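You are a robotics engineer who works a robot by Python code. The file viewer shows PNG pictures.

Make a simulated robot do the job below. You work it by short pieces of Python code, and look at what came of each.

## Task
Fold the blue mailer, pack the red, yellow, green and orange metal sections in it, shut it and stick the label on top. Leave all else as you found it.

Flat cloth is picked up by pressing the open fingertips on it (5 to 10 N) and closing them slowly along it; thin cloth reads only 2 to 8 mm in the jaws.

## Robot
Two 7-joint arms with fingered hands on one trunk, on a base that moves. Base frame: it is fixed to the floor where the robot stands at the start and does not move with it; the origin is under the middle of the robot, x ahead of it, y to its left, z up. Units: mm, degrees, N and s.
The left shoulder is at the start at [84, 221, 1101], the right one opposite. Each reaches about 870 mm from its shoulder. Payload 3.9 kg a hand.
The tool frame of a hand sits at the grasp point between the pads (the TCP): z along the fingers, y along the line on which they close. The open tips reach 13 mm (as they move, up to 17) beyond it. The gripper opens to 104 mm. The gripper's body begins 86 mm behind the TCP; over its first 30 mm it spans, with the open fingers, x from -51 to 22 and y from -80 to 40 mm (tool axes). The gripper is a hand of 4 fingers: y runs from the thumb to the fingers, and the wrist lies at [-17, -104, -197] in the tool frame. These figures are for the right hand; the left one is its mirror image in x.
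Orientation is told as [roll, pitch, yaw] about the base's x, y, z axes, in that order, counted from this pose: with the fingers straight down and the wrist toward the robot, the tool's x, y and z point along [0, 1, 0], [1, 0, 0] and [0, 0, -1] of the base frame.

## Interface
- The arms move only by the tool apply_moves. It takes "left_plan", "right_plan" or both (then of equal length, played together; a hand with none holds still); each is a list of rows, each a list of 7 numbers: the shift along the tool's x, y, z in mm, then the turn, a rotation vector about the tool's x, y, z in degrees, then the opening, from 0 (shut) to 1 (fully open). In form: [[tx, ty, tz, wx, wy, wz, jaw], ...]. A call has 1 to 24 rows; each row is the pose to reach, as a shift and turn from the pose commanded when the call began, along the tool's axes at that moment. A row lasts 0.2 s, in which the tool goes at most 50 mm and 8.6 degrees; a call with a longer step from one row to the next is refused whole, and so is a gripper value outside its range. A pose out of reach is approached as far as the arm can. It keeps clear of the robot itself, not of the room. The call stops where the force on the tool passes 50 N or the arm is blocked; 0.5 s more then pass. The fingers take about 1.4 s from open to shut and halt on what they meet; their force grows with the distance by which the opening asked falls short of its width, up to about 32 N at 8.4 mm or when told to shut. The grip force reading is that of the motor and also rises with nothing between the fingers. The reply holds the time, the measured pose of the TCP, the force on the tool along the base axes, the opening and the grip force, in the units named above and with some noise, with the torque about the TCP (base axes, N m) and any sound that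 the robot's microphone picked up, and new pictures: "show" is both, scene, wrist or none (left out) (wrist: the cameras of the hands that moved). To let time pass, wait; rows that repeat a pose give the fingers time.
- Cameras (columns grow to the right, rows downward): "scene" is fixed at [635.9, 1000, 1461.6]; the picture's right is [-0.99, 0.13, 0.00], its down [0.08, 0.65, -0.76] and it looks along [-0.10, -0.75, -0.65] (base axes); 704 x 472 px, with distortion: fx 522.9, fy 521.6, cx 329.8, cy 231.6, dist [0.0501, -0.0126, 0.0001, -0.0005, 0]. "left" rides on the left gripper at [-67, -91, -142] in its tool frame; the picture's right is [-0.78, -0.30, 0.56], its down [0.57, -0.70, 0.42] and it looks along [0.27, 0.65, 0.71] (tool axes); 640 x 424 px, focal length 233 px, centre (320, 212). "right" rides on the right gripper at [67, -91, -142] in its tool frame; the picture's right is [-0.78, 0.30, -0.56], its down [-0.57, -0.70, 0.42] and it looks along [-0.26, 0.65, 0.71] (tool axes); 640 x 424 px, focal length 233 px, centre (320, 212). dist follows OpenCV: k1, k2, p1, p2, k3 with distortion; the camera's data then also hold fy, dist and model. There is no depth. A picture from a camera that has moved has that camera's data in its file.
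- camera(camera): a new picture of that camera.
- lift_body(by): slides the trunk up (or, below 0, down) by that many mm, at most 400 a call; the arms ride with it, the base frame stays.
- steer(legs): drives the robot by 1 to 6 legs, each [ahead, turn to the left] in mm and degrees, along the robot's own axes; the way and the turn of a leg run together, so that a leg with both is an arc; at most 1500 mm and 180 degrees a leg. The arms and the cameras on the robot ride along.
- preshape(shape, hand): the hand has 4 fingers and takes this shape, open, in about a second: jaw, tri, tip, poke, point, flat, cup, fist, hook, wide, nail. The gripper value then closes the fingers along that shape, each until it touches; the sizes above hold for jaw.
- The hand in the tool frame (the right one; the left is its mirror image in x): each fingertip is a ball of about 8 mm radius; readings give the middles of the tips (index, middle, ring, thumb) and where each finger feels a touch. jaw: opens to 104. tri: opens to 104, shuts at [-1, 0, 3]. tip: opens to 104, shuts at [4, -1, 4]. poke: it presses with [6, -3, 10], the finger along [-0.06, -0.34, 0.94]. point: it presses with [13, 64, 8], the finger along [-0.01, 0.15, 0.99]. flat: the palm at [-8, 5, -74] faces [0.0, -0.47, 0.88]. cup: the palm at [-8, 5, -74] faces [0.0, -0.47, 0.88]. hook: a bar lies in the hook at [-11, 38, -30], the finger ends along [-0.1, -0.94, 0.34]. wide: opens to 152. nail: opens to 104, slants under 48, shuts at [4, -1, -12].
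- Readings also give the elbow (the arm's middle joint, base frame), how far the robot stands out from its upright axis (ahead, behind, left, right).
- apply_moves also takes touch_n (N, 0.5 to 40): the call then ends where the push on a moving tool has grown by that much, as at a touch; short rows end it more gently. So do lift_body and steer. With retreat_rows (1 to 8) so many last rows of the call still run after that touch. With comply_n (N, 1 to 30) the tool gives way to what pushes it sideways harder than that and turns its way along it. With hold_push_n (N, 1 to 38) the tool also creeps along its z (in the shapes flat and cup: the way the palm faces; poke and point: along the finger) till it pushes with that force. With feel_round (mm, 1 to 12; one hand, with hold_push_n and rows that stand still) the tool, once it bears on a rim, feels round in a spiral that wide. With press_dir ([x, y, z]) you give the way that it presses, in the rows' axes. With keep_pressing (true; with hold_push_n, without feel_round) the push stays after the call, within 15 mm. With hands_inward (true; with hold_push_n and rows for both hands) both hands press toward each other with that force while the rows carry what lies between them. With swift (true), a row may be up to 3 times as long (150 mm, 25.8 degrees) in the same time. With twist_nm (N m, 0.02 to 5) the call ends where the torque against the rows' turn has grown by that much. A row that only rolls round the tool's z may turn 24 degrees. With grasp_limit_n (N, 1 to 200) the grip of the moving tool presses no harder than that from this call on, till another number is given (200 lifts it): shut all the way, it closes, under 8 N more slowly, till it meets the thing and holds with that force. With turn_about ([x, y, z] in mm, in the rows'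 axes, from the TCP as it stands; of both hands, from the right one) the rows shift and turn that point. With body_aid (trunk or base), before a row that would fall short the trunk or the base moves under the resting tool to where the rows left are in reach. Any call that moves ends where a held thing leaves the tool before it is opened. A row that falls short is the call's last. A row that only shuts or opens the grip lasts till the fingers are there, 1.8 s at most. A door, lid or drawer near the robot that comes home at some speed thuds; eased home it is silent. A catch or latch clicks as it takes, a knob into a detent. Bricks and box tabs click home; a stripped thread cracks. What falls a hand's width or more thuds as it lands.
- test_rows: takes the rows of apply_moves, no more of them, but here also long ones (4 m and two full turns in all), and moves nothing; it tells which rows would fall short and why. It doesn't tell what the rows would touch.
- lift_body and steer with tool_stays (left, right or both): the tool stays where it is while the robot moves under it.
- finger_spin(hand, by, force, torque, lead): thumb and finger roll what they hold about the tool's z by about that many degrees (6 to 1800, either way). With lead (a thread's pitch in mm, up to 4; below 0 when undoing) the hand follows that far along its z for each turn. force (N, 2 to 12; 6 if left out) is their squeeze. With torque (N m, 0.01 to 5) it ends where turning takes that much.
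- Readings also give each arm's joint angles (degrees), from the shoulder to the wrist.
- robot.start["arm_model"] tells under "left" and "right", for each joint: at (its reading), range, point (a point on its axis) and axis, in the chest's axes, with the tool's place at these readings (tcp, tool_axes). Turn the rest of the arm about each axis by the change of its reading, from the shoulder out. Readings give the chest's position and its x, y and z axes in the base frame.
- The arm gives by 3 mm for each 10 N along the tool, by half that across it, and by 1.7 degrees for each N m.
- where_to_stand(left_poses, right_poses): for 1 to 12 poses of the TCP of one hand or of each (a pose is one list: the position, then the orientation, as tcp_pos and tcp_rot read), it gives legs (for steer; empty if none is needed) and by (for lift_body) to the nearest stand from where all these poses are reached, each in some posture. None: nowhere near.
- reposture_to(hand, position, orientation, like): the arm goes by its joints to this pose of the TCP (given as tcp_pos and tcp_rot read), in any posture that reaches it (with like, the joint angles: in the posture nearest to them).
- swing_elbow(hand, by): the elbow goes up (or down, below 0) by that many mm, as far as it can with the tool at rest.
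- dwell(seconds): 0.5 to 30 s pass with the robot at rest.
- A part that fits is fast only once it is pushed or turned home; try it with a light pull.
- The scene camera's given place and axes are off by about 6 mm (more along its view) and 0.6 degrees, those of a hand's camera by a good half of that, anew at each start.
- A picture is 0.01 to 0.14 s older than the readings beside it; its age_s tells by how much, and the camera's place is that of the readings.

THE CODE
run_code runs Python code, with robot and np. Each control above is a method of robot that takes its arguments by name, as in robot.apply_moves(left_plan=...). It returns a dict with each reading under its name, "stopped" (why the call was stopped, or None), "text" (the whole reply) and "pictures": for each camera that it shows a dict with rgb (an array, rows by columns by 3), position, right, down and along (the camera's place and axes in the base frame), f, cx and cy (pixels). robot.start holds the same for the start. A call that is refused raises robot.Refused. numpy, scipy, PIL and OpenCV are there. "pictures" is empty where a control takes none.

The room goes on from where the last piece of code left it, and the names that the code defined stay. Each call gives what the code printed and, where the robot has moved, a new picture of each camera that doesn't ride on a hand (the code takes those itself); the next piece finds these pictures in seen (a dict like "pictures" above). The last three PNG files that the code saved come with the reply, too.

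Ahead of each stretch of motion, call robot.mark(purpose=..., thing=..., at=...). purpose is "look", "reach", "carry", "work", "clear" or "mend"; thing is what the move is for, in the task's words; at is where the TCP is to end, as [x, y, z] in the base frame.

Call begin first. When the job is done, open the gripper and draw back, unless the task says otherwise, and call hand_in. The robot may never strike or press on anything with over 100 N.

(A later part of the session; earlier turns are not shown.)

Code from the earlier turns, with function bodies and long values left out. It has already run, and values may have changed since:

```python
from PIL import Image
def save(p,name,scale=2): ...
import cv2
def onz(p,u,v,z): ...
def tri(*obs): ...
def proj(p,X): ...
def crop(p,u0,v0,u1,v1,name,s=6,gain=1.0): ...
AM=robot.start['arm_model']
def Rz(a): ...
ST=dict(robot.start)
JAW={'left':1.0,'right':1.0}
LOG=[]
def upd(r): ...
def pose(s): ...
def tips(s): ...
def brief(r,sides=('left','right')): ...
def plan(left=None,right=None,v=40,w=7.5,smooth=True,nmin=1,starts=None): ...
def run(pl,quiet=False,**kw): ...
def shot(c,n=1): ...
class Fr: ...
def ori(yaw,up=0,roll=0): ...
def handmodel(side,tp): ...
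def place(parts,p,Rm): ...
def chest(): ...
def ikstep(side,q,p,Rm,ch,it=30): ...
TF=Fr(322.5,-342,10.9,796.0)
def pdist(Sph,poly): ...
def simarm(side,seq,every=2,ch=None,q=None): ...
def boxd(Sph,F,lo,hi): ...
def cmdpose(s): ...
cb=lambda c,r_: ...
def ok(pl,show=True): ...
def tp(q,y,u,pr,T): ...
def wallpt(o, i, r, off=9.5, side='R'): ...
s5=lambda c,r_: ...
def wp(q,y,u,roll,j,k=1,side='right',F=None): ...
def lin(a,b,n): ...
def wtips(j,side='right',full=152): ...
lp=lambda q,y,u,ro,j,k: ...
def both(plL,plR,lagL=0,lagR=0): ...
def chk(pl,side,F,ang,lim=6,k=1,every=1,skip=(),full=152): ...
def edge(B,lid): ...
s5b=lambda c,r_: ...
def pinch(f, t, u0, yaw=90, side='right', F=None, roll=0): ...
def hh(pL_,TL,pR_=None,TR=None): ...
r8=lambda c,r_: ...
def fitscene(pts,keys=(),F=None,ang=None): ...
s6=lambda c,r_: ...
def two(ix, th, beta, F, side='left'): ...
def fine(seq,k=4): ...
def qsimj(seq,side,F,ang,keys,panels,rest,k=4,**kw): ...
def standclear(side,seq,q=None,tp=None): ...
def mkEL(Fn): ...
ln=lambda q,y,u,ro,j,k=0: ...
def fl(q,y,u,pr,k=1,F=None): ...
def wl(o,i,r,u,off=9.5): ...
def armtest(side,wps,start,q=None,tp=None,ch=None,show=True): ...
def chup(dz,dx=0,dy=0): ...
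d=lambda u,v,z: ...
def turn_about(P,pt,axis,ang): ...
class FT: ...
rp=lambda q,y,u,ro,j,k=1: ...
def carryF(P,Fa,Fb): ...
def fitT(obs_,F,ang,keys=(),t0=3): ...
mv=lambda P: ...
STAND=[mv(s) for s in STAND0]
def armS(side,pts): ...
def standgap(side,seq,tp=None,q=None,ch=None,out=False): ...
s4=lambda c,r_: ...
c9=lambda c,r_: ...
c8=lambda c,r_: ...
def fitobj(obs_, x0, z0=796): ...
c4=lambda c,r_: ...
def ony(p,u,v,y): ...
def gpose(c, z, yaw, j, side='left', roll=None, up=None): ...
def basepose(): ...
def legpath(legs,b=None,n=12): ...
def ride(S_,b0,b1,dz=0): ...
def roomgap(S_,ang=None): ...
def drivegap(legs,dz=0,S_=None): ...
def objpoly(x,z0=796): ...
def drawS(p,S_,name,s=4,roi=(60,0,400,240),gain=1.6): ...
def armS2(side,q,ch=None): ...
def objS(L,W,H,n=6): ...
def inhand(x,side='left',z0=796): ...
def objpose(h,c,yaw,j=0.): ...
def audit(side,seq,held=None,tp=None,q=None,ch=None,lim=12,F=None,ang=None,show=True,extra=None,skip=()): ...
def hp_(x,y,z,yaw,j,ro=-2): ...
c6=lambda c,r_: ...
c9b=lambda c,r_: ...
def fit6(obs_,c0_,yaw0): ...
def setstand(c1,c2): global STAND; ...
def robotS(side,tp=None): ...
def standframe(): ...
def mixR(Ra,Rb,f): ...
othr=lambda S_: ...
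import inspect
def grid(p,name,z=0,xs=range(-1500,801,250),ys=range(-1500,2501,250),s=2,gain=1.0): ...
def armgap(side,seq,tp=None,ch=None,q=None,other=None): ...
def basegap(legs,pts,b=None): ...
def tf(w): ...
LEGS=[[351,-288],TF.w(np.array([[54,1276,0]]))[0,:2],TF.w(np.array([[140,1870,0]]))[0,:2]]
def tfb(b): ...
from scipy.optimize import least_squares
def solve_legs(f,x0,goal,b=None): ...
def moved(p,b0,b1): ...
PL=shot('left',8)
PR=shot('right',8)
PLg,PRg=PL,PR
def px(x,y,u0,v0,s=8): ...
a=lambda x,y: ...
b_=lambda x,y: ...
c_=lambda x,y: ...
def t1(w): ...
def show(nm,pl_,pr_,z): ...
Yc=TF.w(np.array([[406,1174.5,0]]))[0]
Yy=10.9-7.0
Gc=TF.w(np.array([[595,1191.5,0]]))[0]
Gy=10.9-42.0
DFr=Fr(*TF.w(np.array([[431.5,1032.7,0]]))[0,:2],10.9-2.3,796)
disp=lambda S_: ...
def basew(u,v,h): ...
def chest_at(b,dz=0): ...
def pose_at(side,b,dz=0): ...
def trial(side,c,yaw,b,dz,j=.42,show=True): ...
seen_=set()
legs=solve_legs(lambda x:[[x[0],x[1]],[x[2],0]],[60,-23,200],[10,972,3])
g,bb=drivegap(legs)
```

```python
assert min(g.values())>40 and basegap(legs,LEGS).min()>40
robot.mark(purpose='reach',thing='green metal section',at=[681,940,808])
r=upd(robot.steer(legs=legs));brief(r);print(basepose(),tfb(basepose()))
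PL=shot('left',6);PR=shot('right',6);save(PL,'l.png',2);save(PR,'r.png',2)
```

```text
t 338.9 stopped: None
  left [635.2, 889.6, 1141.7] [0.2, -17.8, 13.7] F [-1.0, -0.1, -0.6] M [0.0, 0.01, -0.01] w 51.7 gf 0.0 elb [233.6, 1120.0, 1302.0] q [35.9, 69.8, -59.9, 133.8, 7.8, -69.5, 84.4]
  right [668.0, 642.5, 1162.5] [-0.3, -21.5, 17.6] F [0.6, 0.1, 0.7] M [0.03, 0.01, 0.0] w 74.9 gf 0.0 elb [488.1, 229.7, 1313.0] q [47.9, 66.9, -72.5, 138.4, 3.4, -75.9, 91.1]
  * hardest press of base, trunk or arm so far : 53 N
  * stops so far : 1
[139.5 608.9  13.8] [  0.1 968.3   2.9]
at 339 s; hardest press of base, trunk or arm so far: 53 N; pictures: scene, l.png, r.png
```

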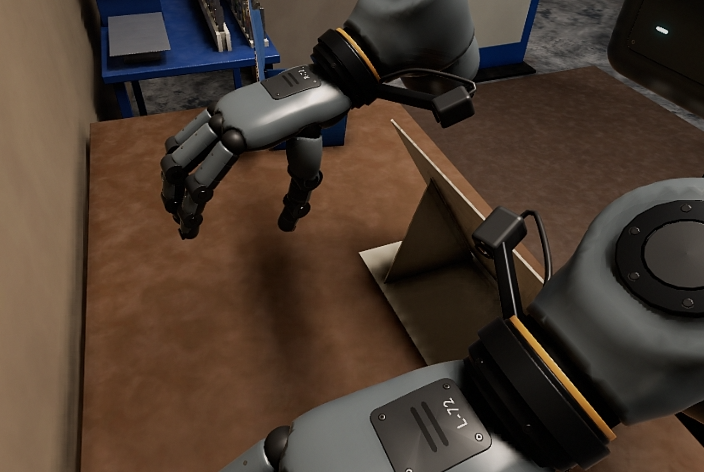

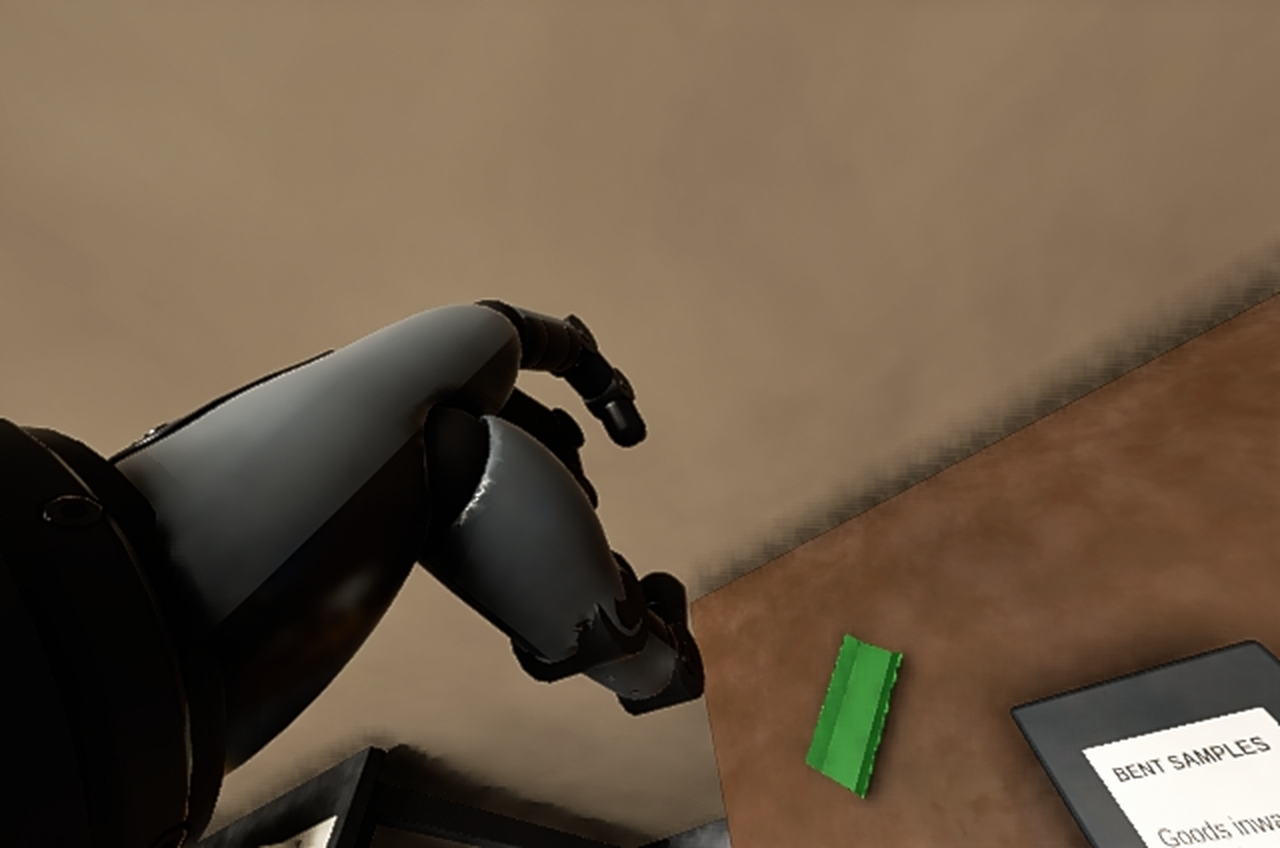

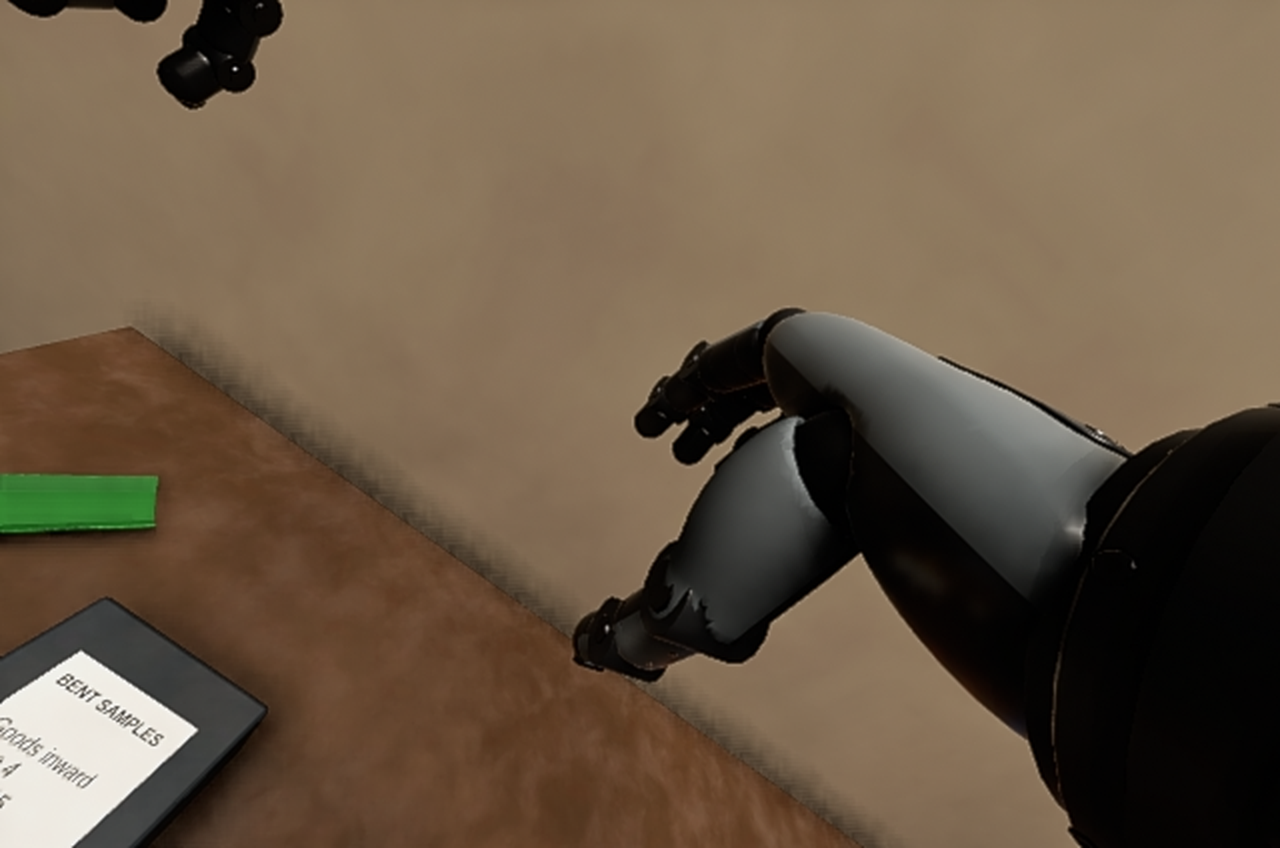

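```python
crop(PL,395,310,465,405,'a.png',s=11,gain=1.3);crop(PR,0,225,90,280,'b.png',s=11,gain=1.3)
```

```text
at 339 s; hardest press of base, trunk or arm so far: 53 N; pictures: a.png, b.png
```

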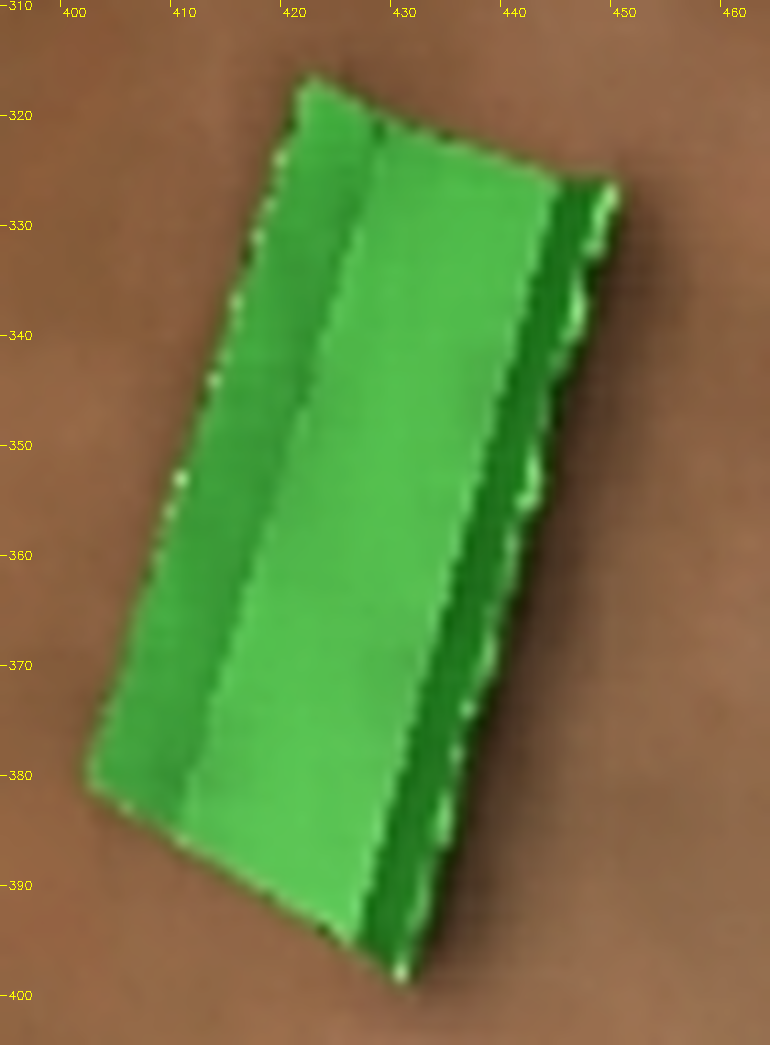

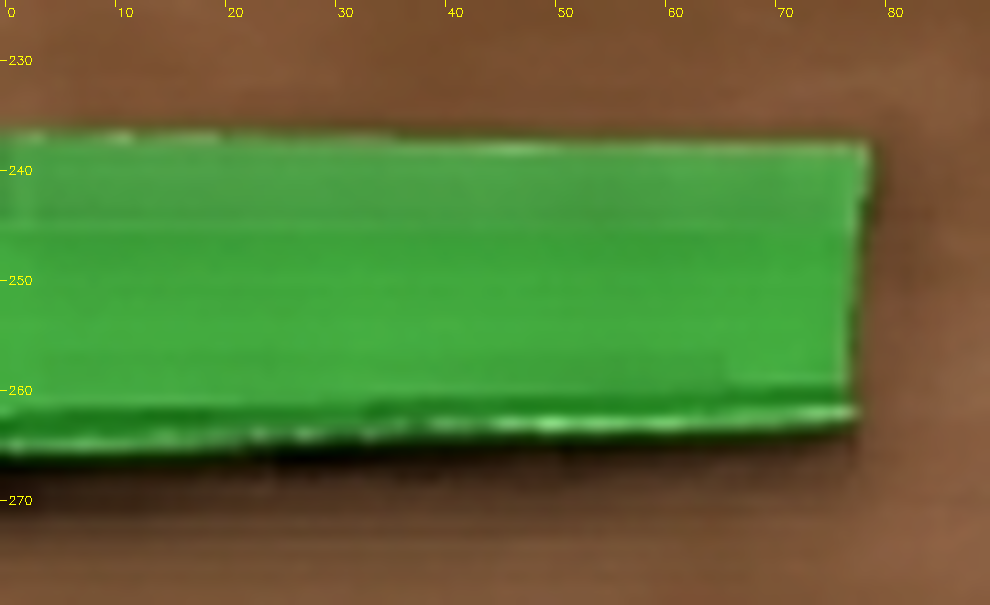

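```python
a2=lambda x,y:px(x,y,395,310,11);b2=lambda x,y:px(x,y,0,225,11)
# names: (end: -1 near,+1 far; side: +1 left,-1 right; top?)
OB=[(PL,a2(310,72),1,1,1),(PL,a2(380,118),1,1,0),(PL,a2(560,180),1,-1,0),(PL,a2(620,180),1,-1,1),(PL,a2(85,783),-1,1,1),(PL,a2(178,842),-1,1,0),(PL,a2(355,945),-1,-1,0),(PL,a2(408,988),-1,-1,1),
    (PR,b2(872,143),1,1,1),(PR,b2(858,232),1,1,0),(PR,b2(846,386),1,-1,0),(PR,b2(860,418),1,-1,1),
    (PLg,a(100,388),-1,1,1),(PLg,a(350,113),1,1,1),(PLg,a(546,120),1,-1,1),(PLg,a(284,418),-1,-1,1),(PLg,a(386,140),1,1,0),(PLg,a(505,146),1,-1,0),(PLg,a(150,412),-1,1,0),(PLg,a(245,432),-1,-1,0),
    (PRg,b_(596,86),-1,1,1),(PRg,b_(856,184),1,1,1),(PRg,b_(860,288),1,-1,1)]
cams=[PL,PR,PLg,PRg]
def resG(x):
    o=[]
    for p,uv,e,s,t in OB:
        k=[i for i,c in enumerate(cams) if c is p][0]
        X=np.array([x[0],x[1],796])+Rz(x[2])@[e*x[3]/2,s*(x[4] if t else x[5])/2,x[6] if t else 1.5]
        o+=list(proj(p,X)[0]+x[7+2*k:9+2*k]-uv)
    return np.r_[o,x[7:]*.5]
f=least_squares(resG,[*Gc[:2],Gy,110,49,29,8]+[0]*8);print(f.x.round(1),np.abs(f.fun).mean())
Gc=np.r_[f.x[:2],796];Gy=f.x[2]
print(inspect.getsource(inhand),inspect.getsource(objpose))
```

```text
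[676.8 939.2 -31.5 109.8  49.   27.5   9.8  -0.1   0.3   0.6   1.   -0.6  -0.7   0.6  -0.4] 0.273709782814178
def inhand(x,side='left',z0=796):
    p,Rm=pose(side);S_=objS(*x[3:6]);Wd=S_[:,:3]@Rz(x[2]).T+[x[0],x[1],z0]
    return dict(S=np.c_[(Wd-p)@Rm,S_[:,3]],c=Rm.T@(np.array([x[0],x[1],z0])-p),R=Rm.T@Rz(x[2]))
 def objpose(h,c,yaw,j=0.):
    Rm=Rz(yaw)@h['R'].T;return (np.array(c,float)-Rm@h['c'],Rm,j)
at 339 s; hardest press of base, trunk or arm so far: 53 N; pictures: none, as the robot has not moved
```

```python
j=0.43
G=gpose(Gc,805,Gy+90,j,'left');s=(*pose('left'),1.0)
hov=(G[0]+[0,0,24],G[1],j);up=(G[0]+[0,0,130],G[1],j+.05)
mid=(np.r_[s[0][:2]*.5+G[0][:2]*.5,1050],mixR(s[1],G[1],.55),.65)
pl=plan(left=[mid,up,hov],starts={'left':s})
b,q=audit('left',pl['left'],extra={'disp':disp},lim=80);g=armgap('left',pl['left']);print(g)
assert ok(pl) and min(g)>30
r=upd(robot.preshape(shape='wide',hand='left'));JAW['left']=1.0;assert not r['stopped']
pl=plan(left=[mid,up,hov]);r=run(pl);assert not r['stopped']
print(tips('left').round(1),(pose('left')[0]-hov[0]).round(1))
PL=shot('left',6);PR=shot('right',6)
def prof(c,yaw,L,Wt,Wb,H):
    P_=lambda e,s,t:np.array([c[0],c[1],c[2]])+Rz(yaw)@[e*L/2,s*(Wt if t else Wb)/2,H if t else 1.5]
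    return [np.array([P_(e,1,1),P_(e,1,0),P_(e,-1,0),P_(e,-1,1)]) for e in(1,-1)]+[np.array([P_(1,s,1),P_(-1,s,1)]) for s in(1,-1)]
def draw(p,lines,name,roi=None,s=4,gain=1.2,pts=()):
    im=np.clip(p['rgb'].astype(float)*gain,0,255).astype(np.uint8);u0,v0,u1,v1=roi or(0,0,im.shape[1],im.shape[0])
    im=cv2.resize(im[v0:v1,u0:u1],None,fx=s,fy=s,interpolation=cv2.INTER_CUBIC)
    for Ln in lines:
        uv=(proj(p,Ln)-[u0,v0]+.5)*s;cv2.polylines(im,[uv.round().astype(np.int32)],False,(255,0,255),1,cv2.LINE_AA)
    for X in pts:
        uv=(proj(p,X)[0]-[u0,v0]+.5)*s;cv2.circle(im,tuple(uv.round().astype(int)),3,(0,255,255),-1)
    Image.fromarray(im).save(name)
draw(PL,prof(Gc,Gy,110,49,27.5,9.8),'a.png',(200,130,480,424),4,pts=tips('left'));draw(PR,prof(Gc,Gy,110,49,27.5,9.8),'b.png',(0,150,200,350),5,pts=tips('left'))
```

```text
{'stand': (157, 'fore', 11), 'table': (23, 'middle', 11), 'disp': (61, 'thumb', 11)} e 0 q [ 35.  31. -70.  71.   9. -67. 114.] elb [ 311.  992. 1171.]
[78, 79, 84, 98, 112, 120, 131, 146, 166, 186, 197, 203]
t 342.7 stopped: None
  left [681.6, 935.7, 833.4] [-4.1, 0.7, 58.4] F [0.2, -0.4, 1.0] M [-0.03, -0.03, 0.02] w 70.3 gf 0.5 elb [308.0, 989.3, 1168.4] q [34.2, 30.3, -69.4, 70.1, 8.9, -66.9, 113.5]
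  * left joints allow a turn about the tool's z of : [130.0, -60.0]
  * hardest press of base, trunk or arm so far : 53 N
  * stops so far : 1
[[713.  963.6 830.1]
 [694.1 975.1 828.1]
 [674.9 988.2 830.7]
 [659.1 898.1 830.7]] [-0.5 -0.3  0.3]
at 343 s; hardest press of base, trunk or arm so far: 53 N; pictures: scene, a.png, b.png
```

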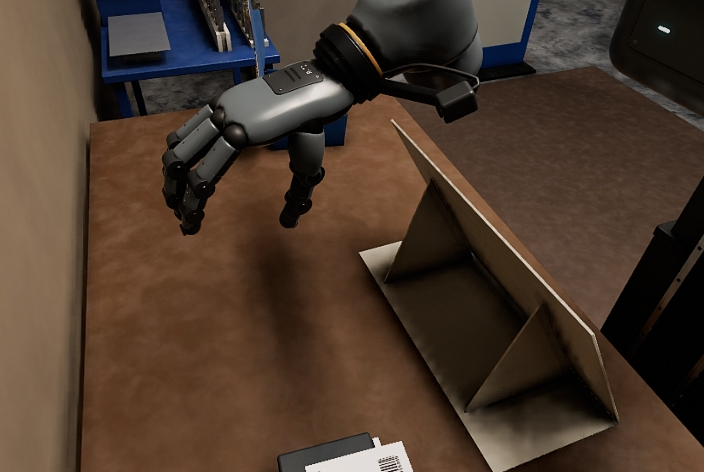

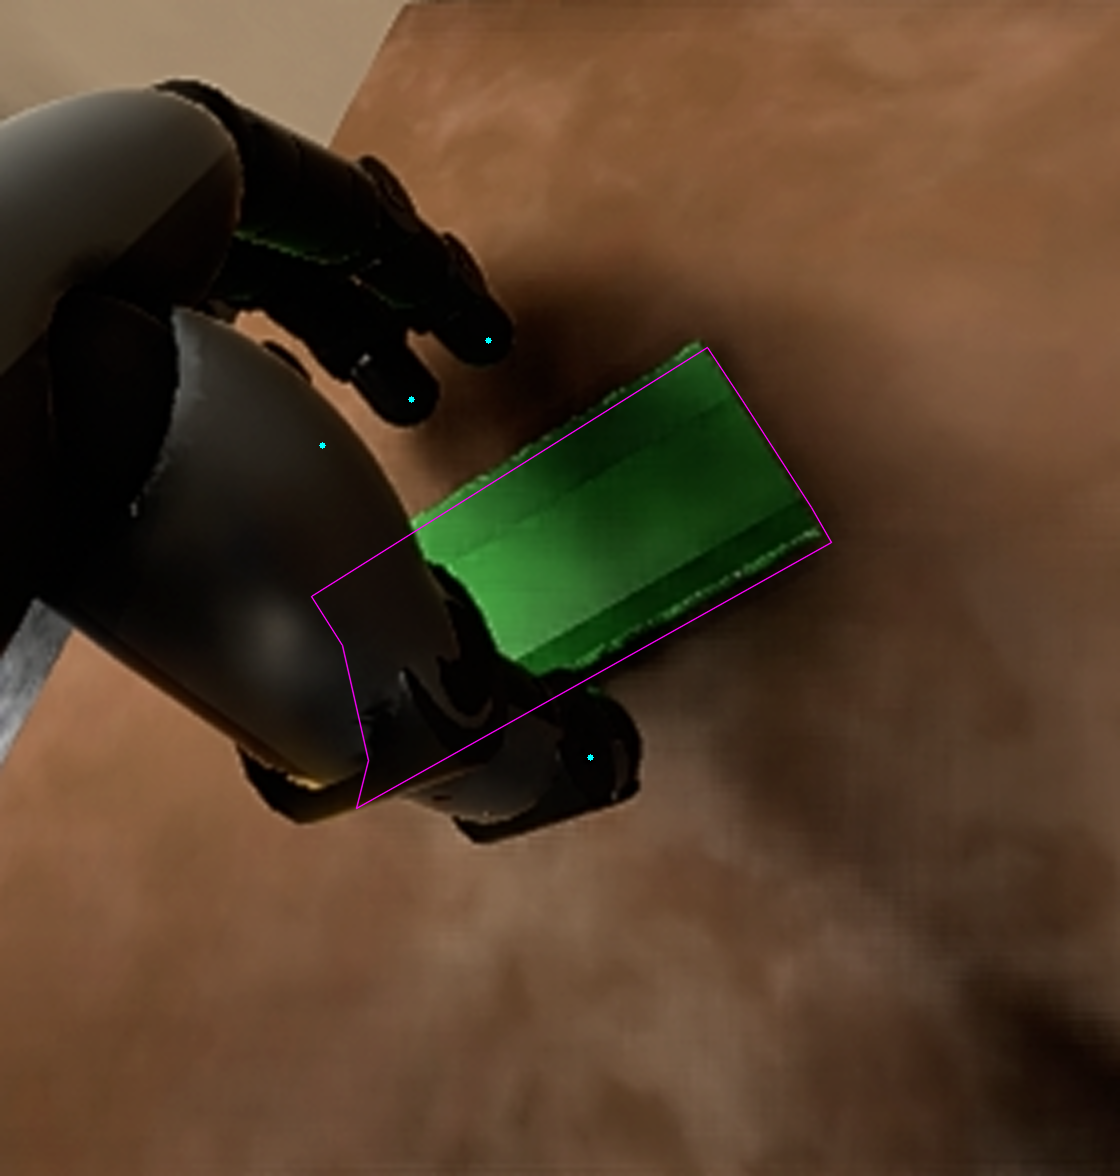

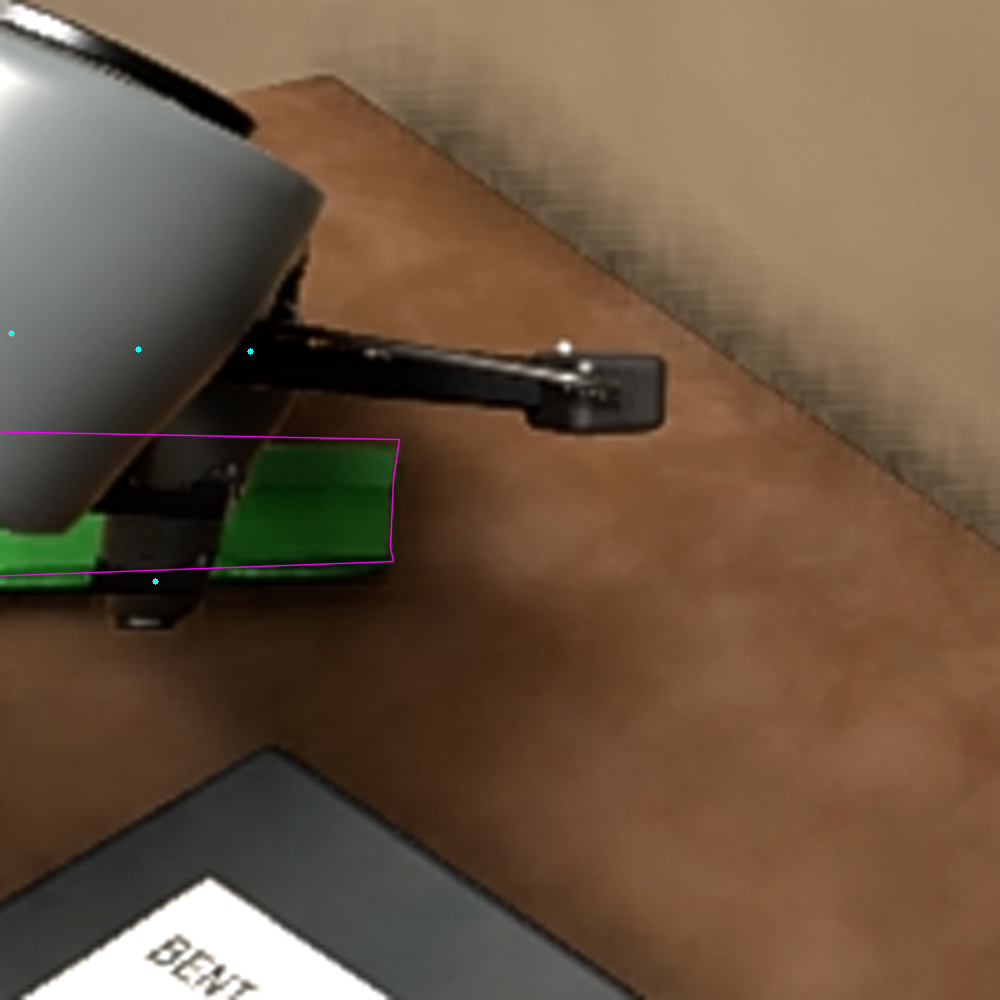

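```python
p,Rm=pose('left');sh=Rm[:,1]*1.5;sh[2]=0
pl=plan(left=[(p+sh+[0,0,-25.3],Rm,0.42)],v=12,nmin=3);r=run(pl);assert not r['stopped'];print(tips('left').round(1))
r=upd(robot.apply_moves(left_plan=[[0,0,0,0,0,0,0]],grasp_limit_n=16));JAW['left']=0;brief(r,['left']);print(tips('left').round(1))
PL=shot('left',4);draw(PL,prof(Gc,Gy,110,49,27.5,9.8),'a.png',(200,130,480,424),4,pts=tips('left'))
```

```text
t 343.8 stopped: None
  left [680.8, 937.3, 809.2] [-4.1, 0.7, 58.4] F [0.5, -0.2, 0.2] M [-0.03, -0.01, 0.02] w 65.0 gf 0.0 elb [312.7, 975.0, 1160.3] q [34.1, 27.2, -70.5, 63.1, 7.9, -62.7, 114.4]
  * left joints allow a turn about the tool's z of : [120.0, -50.0]
  * hardest press of base, trunk or arm so far : 53 N
  * stops so far : 1
[[710.2 965.  806.2]
 [693.3 976.7 803.9]
 [673.3 988.9 806.5]
 [660.1 902.5 806.8]]
t 345.1 stopped: None
  left [680.7, 937.9, 809.7] [-4.1, 0.7, 58.3] F [-0.4, 0.0, 4.4] M [-0.08, 0.0, -0.03] w 42.9 gf 14.2 elb [312.7, 975.0, 1160.3] q [34.1, 27.2, -70.4, 63.3, 7.9, -62.8, 114.4]
  * left_mean force : [-0.31, 0.03, 0.69]
  * left_touch : [[-9.4, 22.6, 7.2], [10.4, 22.5, 5.2], [32.5, 22.2, 4.9], [0.6, -27.4, 7.9]]
  * right_mean force : [0.01, -0.08, -0.19]
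  * left joints allow a turn about the tool's z of : [120.0, -50.0]
  * hardest press of base, trunk or arm so far : 53 N
  * stops so far : 1
[[703.9 956.3 806.1]
 [686.1 967.7 804. ]
 [668.1 978.5 806. ]
 [664.3 910.2 807.1]]
at 345 s; hardest press of base, trunk or arm so far: 53 N; pictures: scene, a.png
```

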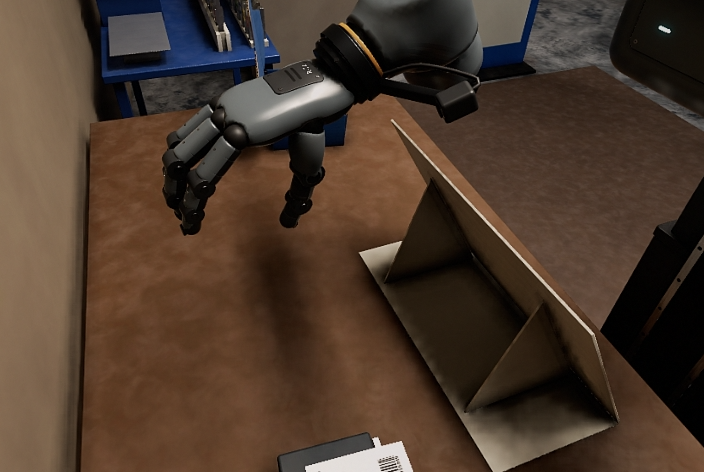

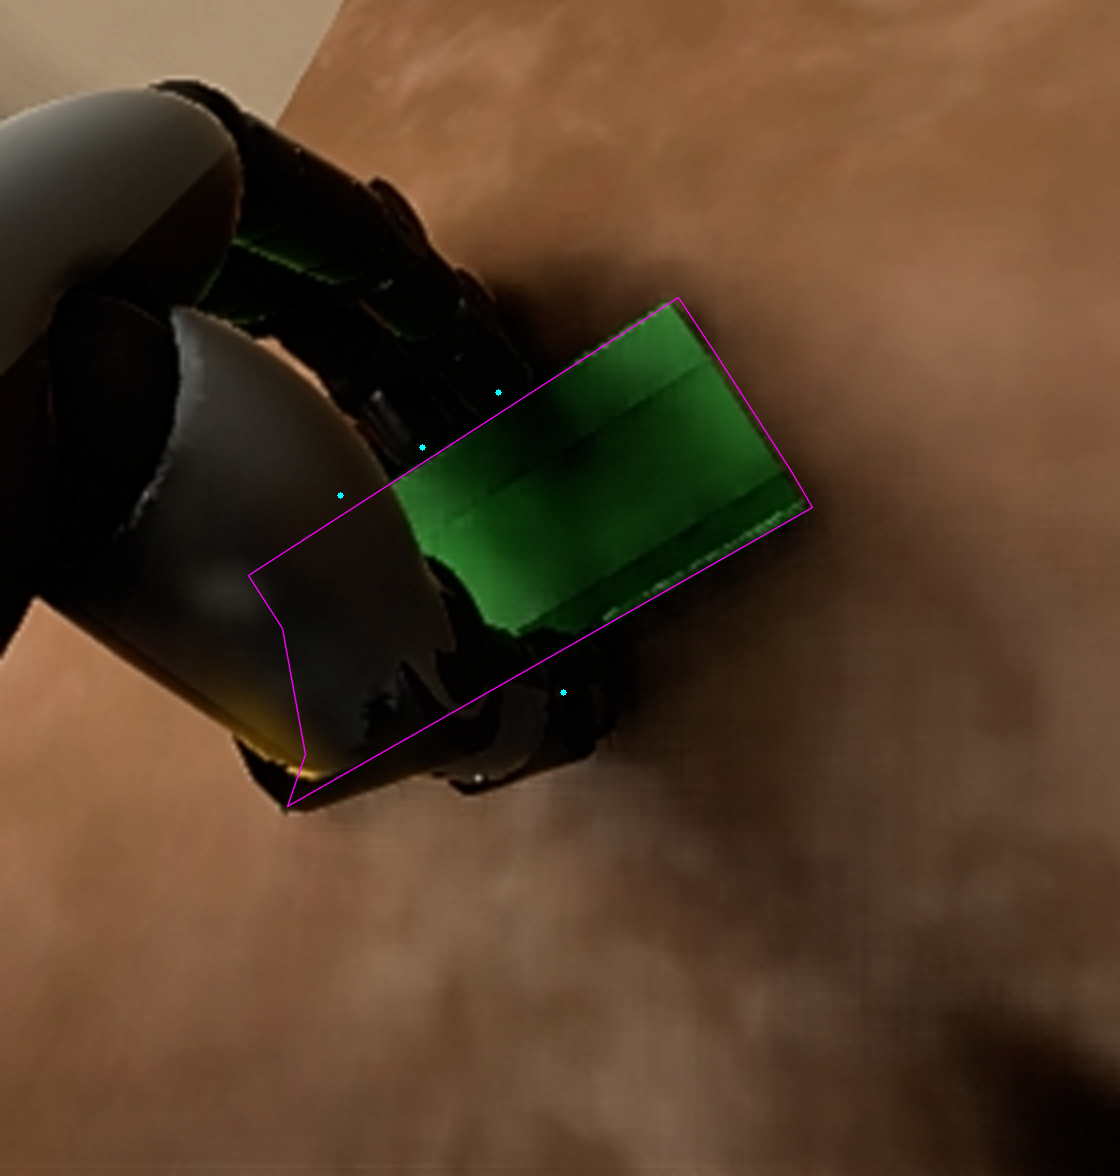

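```python
p,Rm=pose('left');R1=ori(58.4,0.9,-4.1);P1=(p+[0,0,-3.4],R1,0.39)
robot.mark(purpose='reach',thing='green metal section',at=P1[0].round().tolist())
r=run({'left':[(p,Rm,0),(p,Rm,.39),P1,P1]});assert not r['stopped'];print(tips('left').round(1))
r=upd(robot.apply_moves(left_plan=[[0,0,0,0,0,0,0]],grasp_limit_n=14));JAW['left']=0;brief(r,['left']);print(tips('left').round(1),ST['left_fingertips'])
```

```text
t 347.2 stopped: None
  left [681.1, 939.4, 808.0] [-3.8, -1.1, 58.4] F [0.2, 0.6, 2.6] M [0.05, 0.02, 0.0] w 61.1 gf 0.0 elb [311.5, 971.3, 1161.2] q [34.1, 26.3, -71.1, 61.9, 5.9, -63.0, 115.7]
  * left_touch : [None, [16.1, 37.5, 13.6], None, [1.0, -42.0, 11.9]]
  * left joints allow a turn about the tool's z of : [120.0, -50.0]
  * hardest press of base, trunk or arm so far : 53 N
  * stops so far : 1
[[709.4 965.9 805.7]
 [691.9 977.7 803.3]
 [672.  988.4 806.9]
 [661.5 907.1 803.8]]
t 347.9 stopped: None
  left [682.6, 937.7, 807.3] [-3.9, -0.9, 58.3] F [0.2, 0.0, 2.9] M [-0.01, 0.04, -0.02] w 49.9 gf 0.1 elb [311.5, 971.3, 1161.2] q [34.1, 26.3, -71.1, 62.0, 6.0, -63.0, 115.6]
  * left_mean force : [-0.03, 0.14, 2.93]
  * left_touch : [None, [15.7, 29.1, 11.6], [32.9, 23.2, 1.3], [-0.4, -36.8, 10.7]]
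  * right_mean force : [0.0, -0.21, 0.0]
  * left joints allow a turn about the tool's z of : [120.0, -50.0]
  * hardest press of base, trunk or arm so far : 53 N
  * stops so far : 1
[[707.4 958.3 804.1]
 [688.6 969.5 802.6]
 [671.8 980.4 804.8]
 [663.4 907.6 804.1]] [[-10.0, 30.5, 4.4], [11.9, 30.1, 4.4], [31.7, 30.6, 0.8], [0.7, -35.8, 2.6]]
at 348 s; hardest press of base, trunk or arm so far: 53 N; pictures: scene
```

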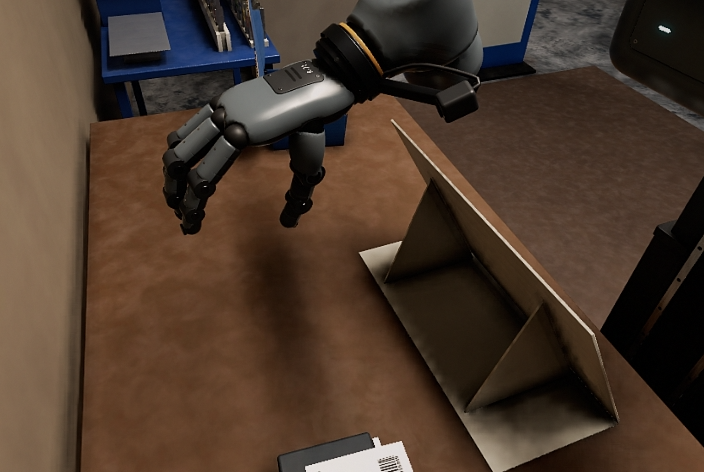

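```python
r=upd(robot.dwell(seconds=0.6));brief(r,['left']);print(tips('left').round(1),ST['left_fingertips'])
```

```text
t 348.5 stopped: None
  left [682.3, 937.4, 807.3] [-3.9, -0.9, 58.3] F [-0.2, 0.5, 2.7] M [0.04, -0.01, -0.04] w 43.4 gf 14.0 elb [311.5, 971.3, 1161.2] q [34.1, 26.3, -71.1, 62.0, 5.9, -62.9, 115.7]
  * left_mean force : [0.12, 0.09, 3.21]
  * left_touch : [[-9.0, 21.6, 4.8], [13.7, 24.1, 8.0], [32.7, 21.7, 2.6], [-0.3, -29.4, 4.1]]
  * right_mean force : [-0.32, -0.02, 0.11]
  * hardest press of base, trunk or arm so far : 53 N
  * stops so far : 1
[[704.5 955.3 804.2]
 [688.  967.1 803.7]
 [669.7 977.7 805. ]
 [664.4 908.5 803.1]] [[-9.2, 26.8, 4.2], [11.0, 28.2, 3.3], [32.0, 27.6, 0.6], [0.3, -34.1, 3.7]]
at 349 s; hardest press of base, trunk or arm so far: 53 N; pictures: scene
```

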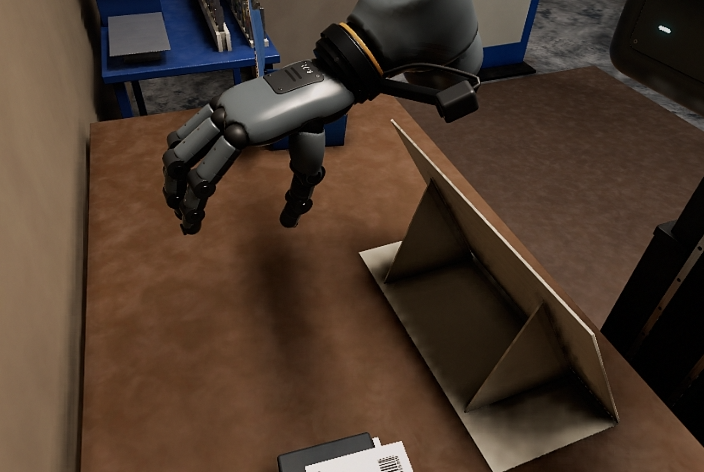

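```python
Gc2=Gc+Rz(Gy)@[-2,0,0]
HG=inhand([Gc2[0],Gc2[1],Gy,110,49,9],'left');print(HG['c'].round(1))
hd=basepose()[2]
pL,RL,_=cmdpose('left')
TL=(TF.w(np.array([[520,1265,345]]))[0],ori(hd,15),0)
plL=plan(left=[(pL+[0,0,50],RL,0),(np.r_[(pL[:2]*.55+TL[0][:2]*.45),1010],mixR(RL,TL[1],.5),0),TL],starts={'left':(pL,RL,0)},v=38)
j=0.37
GY=gpose(Yc,804.5,Yy+90,j,'right');s=(*pose('right'),JAW['right'])
hovY=(GY[0]+[0,0,24],GY[1],j);upY=(GY[0]+[8,-10,140],GY[1],j)
midY=(np.r_[s[0][:2]*.45+GY[0][:2]*.55+[25,0],1075],mixR(s[1],GY[1],.65),.42)
plR=plan(right=[midY,upY,hovY],v=38)
pl=both(plL,plR,lagR=5);print(len(plL['left']),len(plR['right']),len(pl['left']),ok(pl))
def pairgap(pl,tps={},ch=None,held={}):
    q={s:ST[s+'_joint angles'] for s in pl};o=[]
    for i in range(len(pl['left'])):
        S_={}
        for s in pl:
            p,Rm,j=pl[s][i];q[s],e,pts=ikstep(s,q[s],p,Rm,ch or chest())
            S_[s]=np.concatenate(list(place(handmodel(s,tps.get(s,wtips(j,s))),p,Rm).values())+list(armS2(s,q[s],ch).values())+([np.c_[held[s]['S'][:,:3]@Rm.T+p,held[s]['S'][:,3]]] if s in held else []))
        A_,B_=S_['left'],S_['right'];o.append(int((np.linalg.norm(A_[:,None,:3]-B_[None,:,:3],axis=2)-A_[:,None,3]-B_[None,:,3]).min()))
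    return o
print(pairgap(pl,{'left':ST['left_fingertips']},held={'left':HG}))
audit('left',pl['left'],HG,ST['left_fingertips'],extra={'disp':disp},lim=80);audit('right',pl['right'],extra={'disp':disp},lim=80);print(standgap('right',pl['right']))
simarm('right',pl['right'],every=3);
```

```text
[ 8.4 -1.6 10.7]
13 18 23 True
[216, 210, 197, 188, 178, 174, 166, 155, 144, 138, 141, 147, 133, 113, 93, 79, 73, 75, 97, 112, 120, 130, 136]
{'stand': (150, 'fore', 0), 'table': (-3, 'thumb', 0), 'disp': (53, 'fore', 0)} e 0 q [ 25.  96. -51. 136.  16. -46.  88.] elb [ 146. 1135. 1400.]
{'stand': (73, 'fore', 22), 'table': (23, 'middle', 22), 'disp': (30, 'thumb', 22)} e 0 q [  61.    9. -107.   74.   56.  -18.   18.] elb [ 510.  499. 1229.]
[199, 199, 199, 199, 199, 199, 199, 198, 196, 196, 197, 190, 184, 177, 161, 144, 126, 111, 102, 93, 96, 105, 107]
0 [ 666.  643. 1166.] q [ 48.  67. -72. 139.   5. -76.  91.] e 0 elb [ 489.  229. 1318.] wr [ 509.  576. 1310.]
3 [ 666.  643. 1166.] q [ 48.  67. -72. 139.   5. -76.  91.] e 0 elb [ 489.  229. 1318.] wr [ 509.  576. 1310.]
6 [ 663.  651. 1162.] q [ 49.  67. -72. 139.   5. -74.  89.] e 0 elb [ 491.  231. 1317.] wr [ 511.  579. 1309.]
9 [ 637.  708. 1129.] q [ 53.  62. -77. 134.  13. -61.  75.] e 0 elb [ 509.  256. 1313.] wr [ 527.  603. 1292.]
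12 [ 606.  763. 1088.] q [ 61.  54. -83. 125.  27. -47.  57.] e 0 elb [ 534.  296. 1318.] wr [ 553.  642. 1268.]
15 [ 553.  827. 1030.] q [ 66.  40. -90. 114.  39. -39.  43.] e 0 elb [ 554.  369. 1305.] wr [ 547.  710. 1220.]
18 [501. 878. 948.] q [  71.   22. -100.   96.   57.  -28.   25.] e 0 elb [ 552.  459. 1294.] wr [ 538.  778. 1144.]
21 [493. 888. 845.] q [  62.   11. -106.   77.   55.  -20.   20.] e 0 elb [ 516.  494. 1235.] wr [ 530.  787. 1041.]
22 [493. 888. 833.] q [  61.    9. -107.   74.   56.  -18.   18.] e 0 elb [ 510.  499. 1229.] wr [ 530.  788. 1029.]
at 349 s; hardest press of base, trunk or arm so far: 53 N; pictures: scene
```

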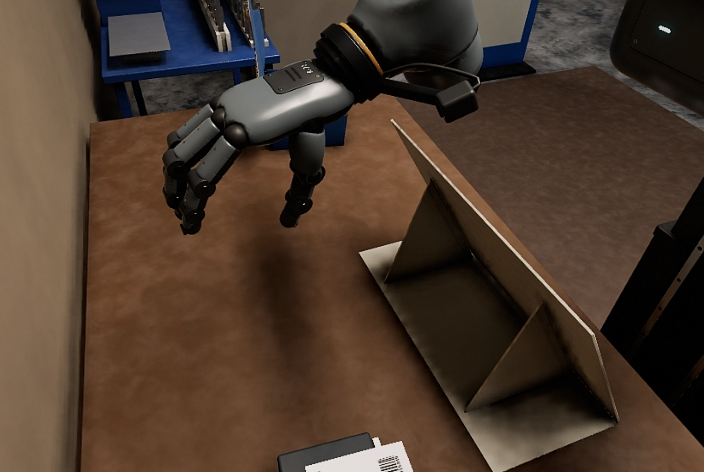

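```python
hovY=(GY[0]+[0,0,60],GY[1],j)
plR=plan(right=[midY,(GY[0]+[8,-10,150],GY[1],j),hovY],v=38);pl=both(plL,plR,lagR=5);assert ok(pl)
robot.mark(purpose='reach',thing='yellow metal section (left hand lifts the green one)',at=GY[0].round().tolist())
r=run(pl);print(tips('right').round(1),ST['left_fingertips'])
S_=robotS('right');print('stand gap',min(pdist(S_,P_).min() for P_ in STAND))
PL=shot('left',6);PR=shot('right',6)
save(PL,'l.png',2);draw(PR,prof(Yc,Yy,110,38.5,38.5,10),'b.png',(150,130,430,424),4,pts=tips('right'))
```

```text
t 349.6 stopped: stopped in row 3 (left hand): the held thing left the tool; the commanded pose is now the measured one
  left [682.1, 939.2, 834.4] [-4.0, -1.1, 58.4] F [0.4, -0.2, -0.1] M [-0.01, 0.01, 0.02] w 16.3 gf 0.0 elb [303.0, 986.2, 1163.6] q [33.2, 29.5, -68.1, 69.4, 6.0, -67.4, 113.3]
  right [668.4, 642.1, 1167.4] [-0.3, -21.4, 17.8] F [0.0, -0.3, 0.3] M [0.0, 0.0, 0.02] w 74.9 gf 0.0 elb [489.5, 227.9, 1315.9] q [48.3, 67.1, -71.9, 138.8, 4.4, -76.2, 90.7]
  * left joints allow a turn about the tool's z of : [130.0, -60.0]
  * right joints allow a turn about the tool's z of : [70.0, -70.0]
  * hardest press of base, trunk or arm so far : 53 N
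  * stops so far : 1
  * stopped in row 3 (left hand) : the held thing left the tool; the commanded pose is now the measured one
[[ 706.7  665.9 1179.7]
 [ 712.8  646.  1180.7]
 [ 719.1  621.9 1184.2]
 [ 628.3  628.  1147.9]] [[-7.6, 13.7, 3.3], [10.5, 17.3, 3.6], [31.5, 19.7, -0.2], [-0.6, -17.9, 3.3]]
stand gap 174.37246425586025
at 350 s; hardest press of base, trunk or arm so far: 53 N; pictures: scene, l.png, b.png
```

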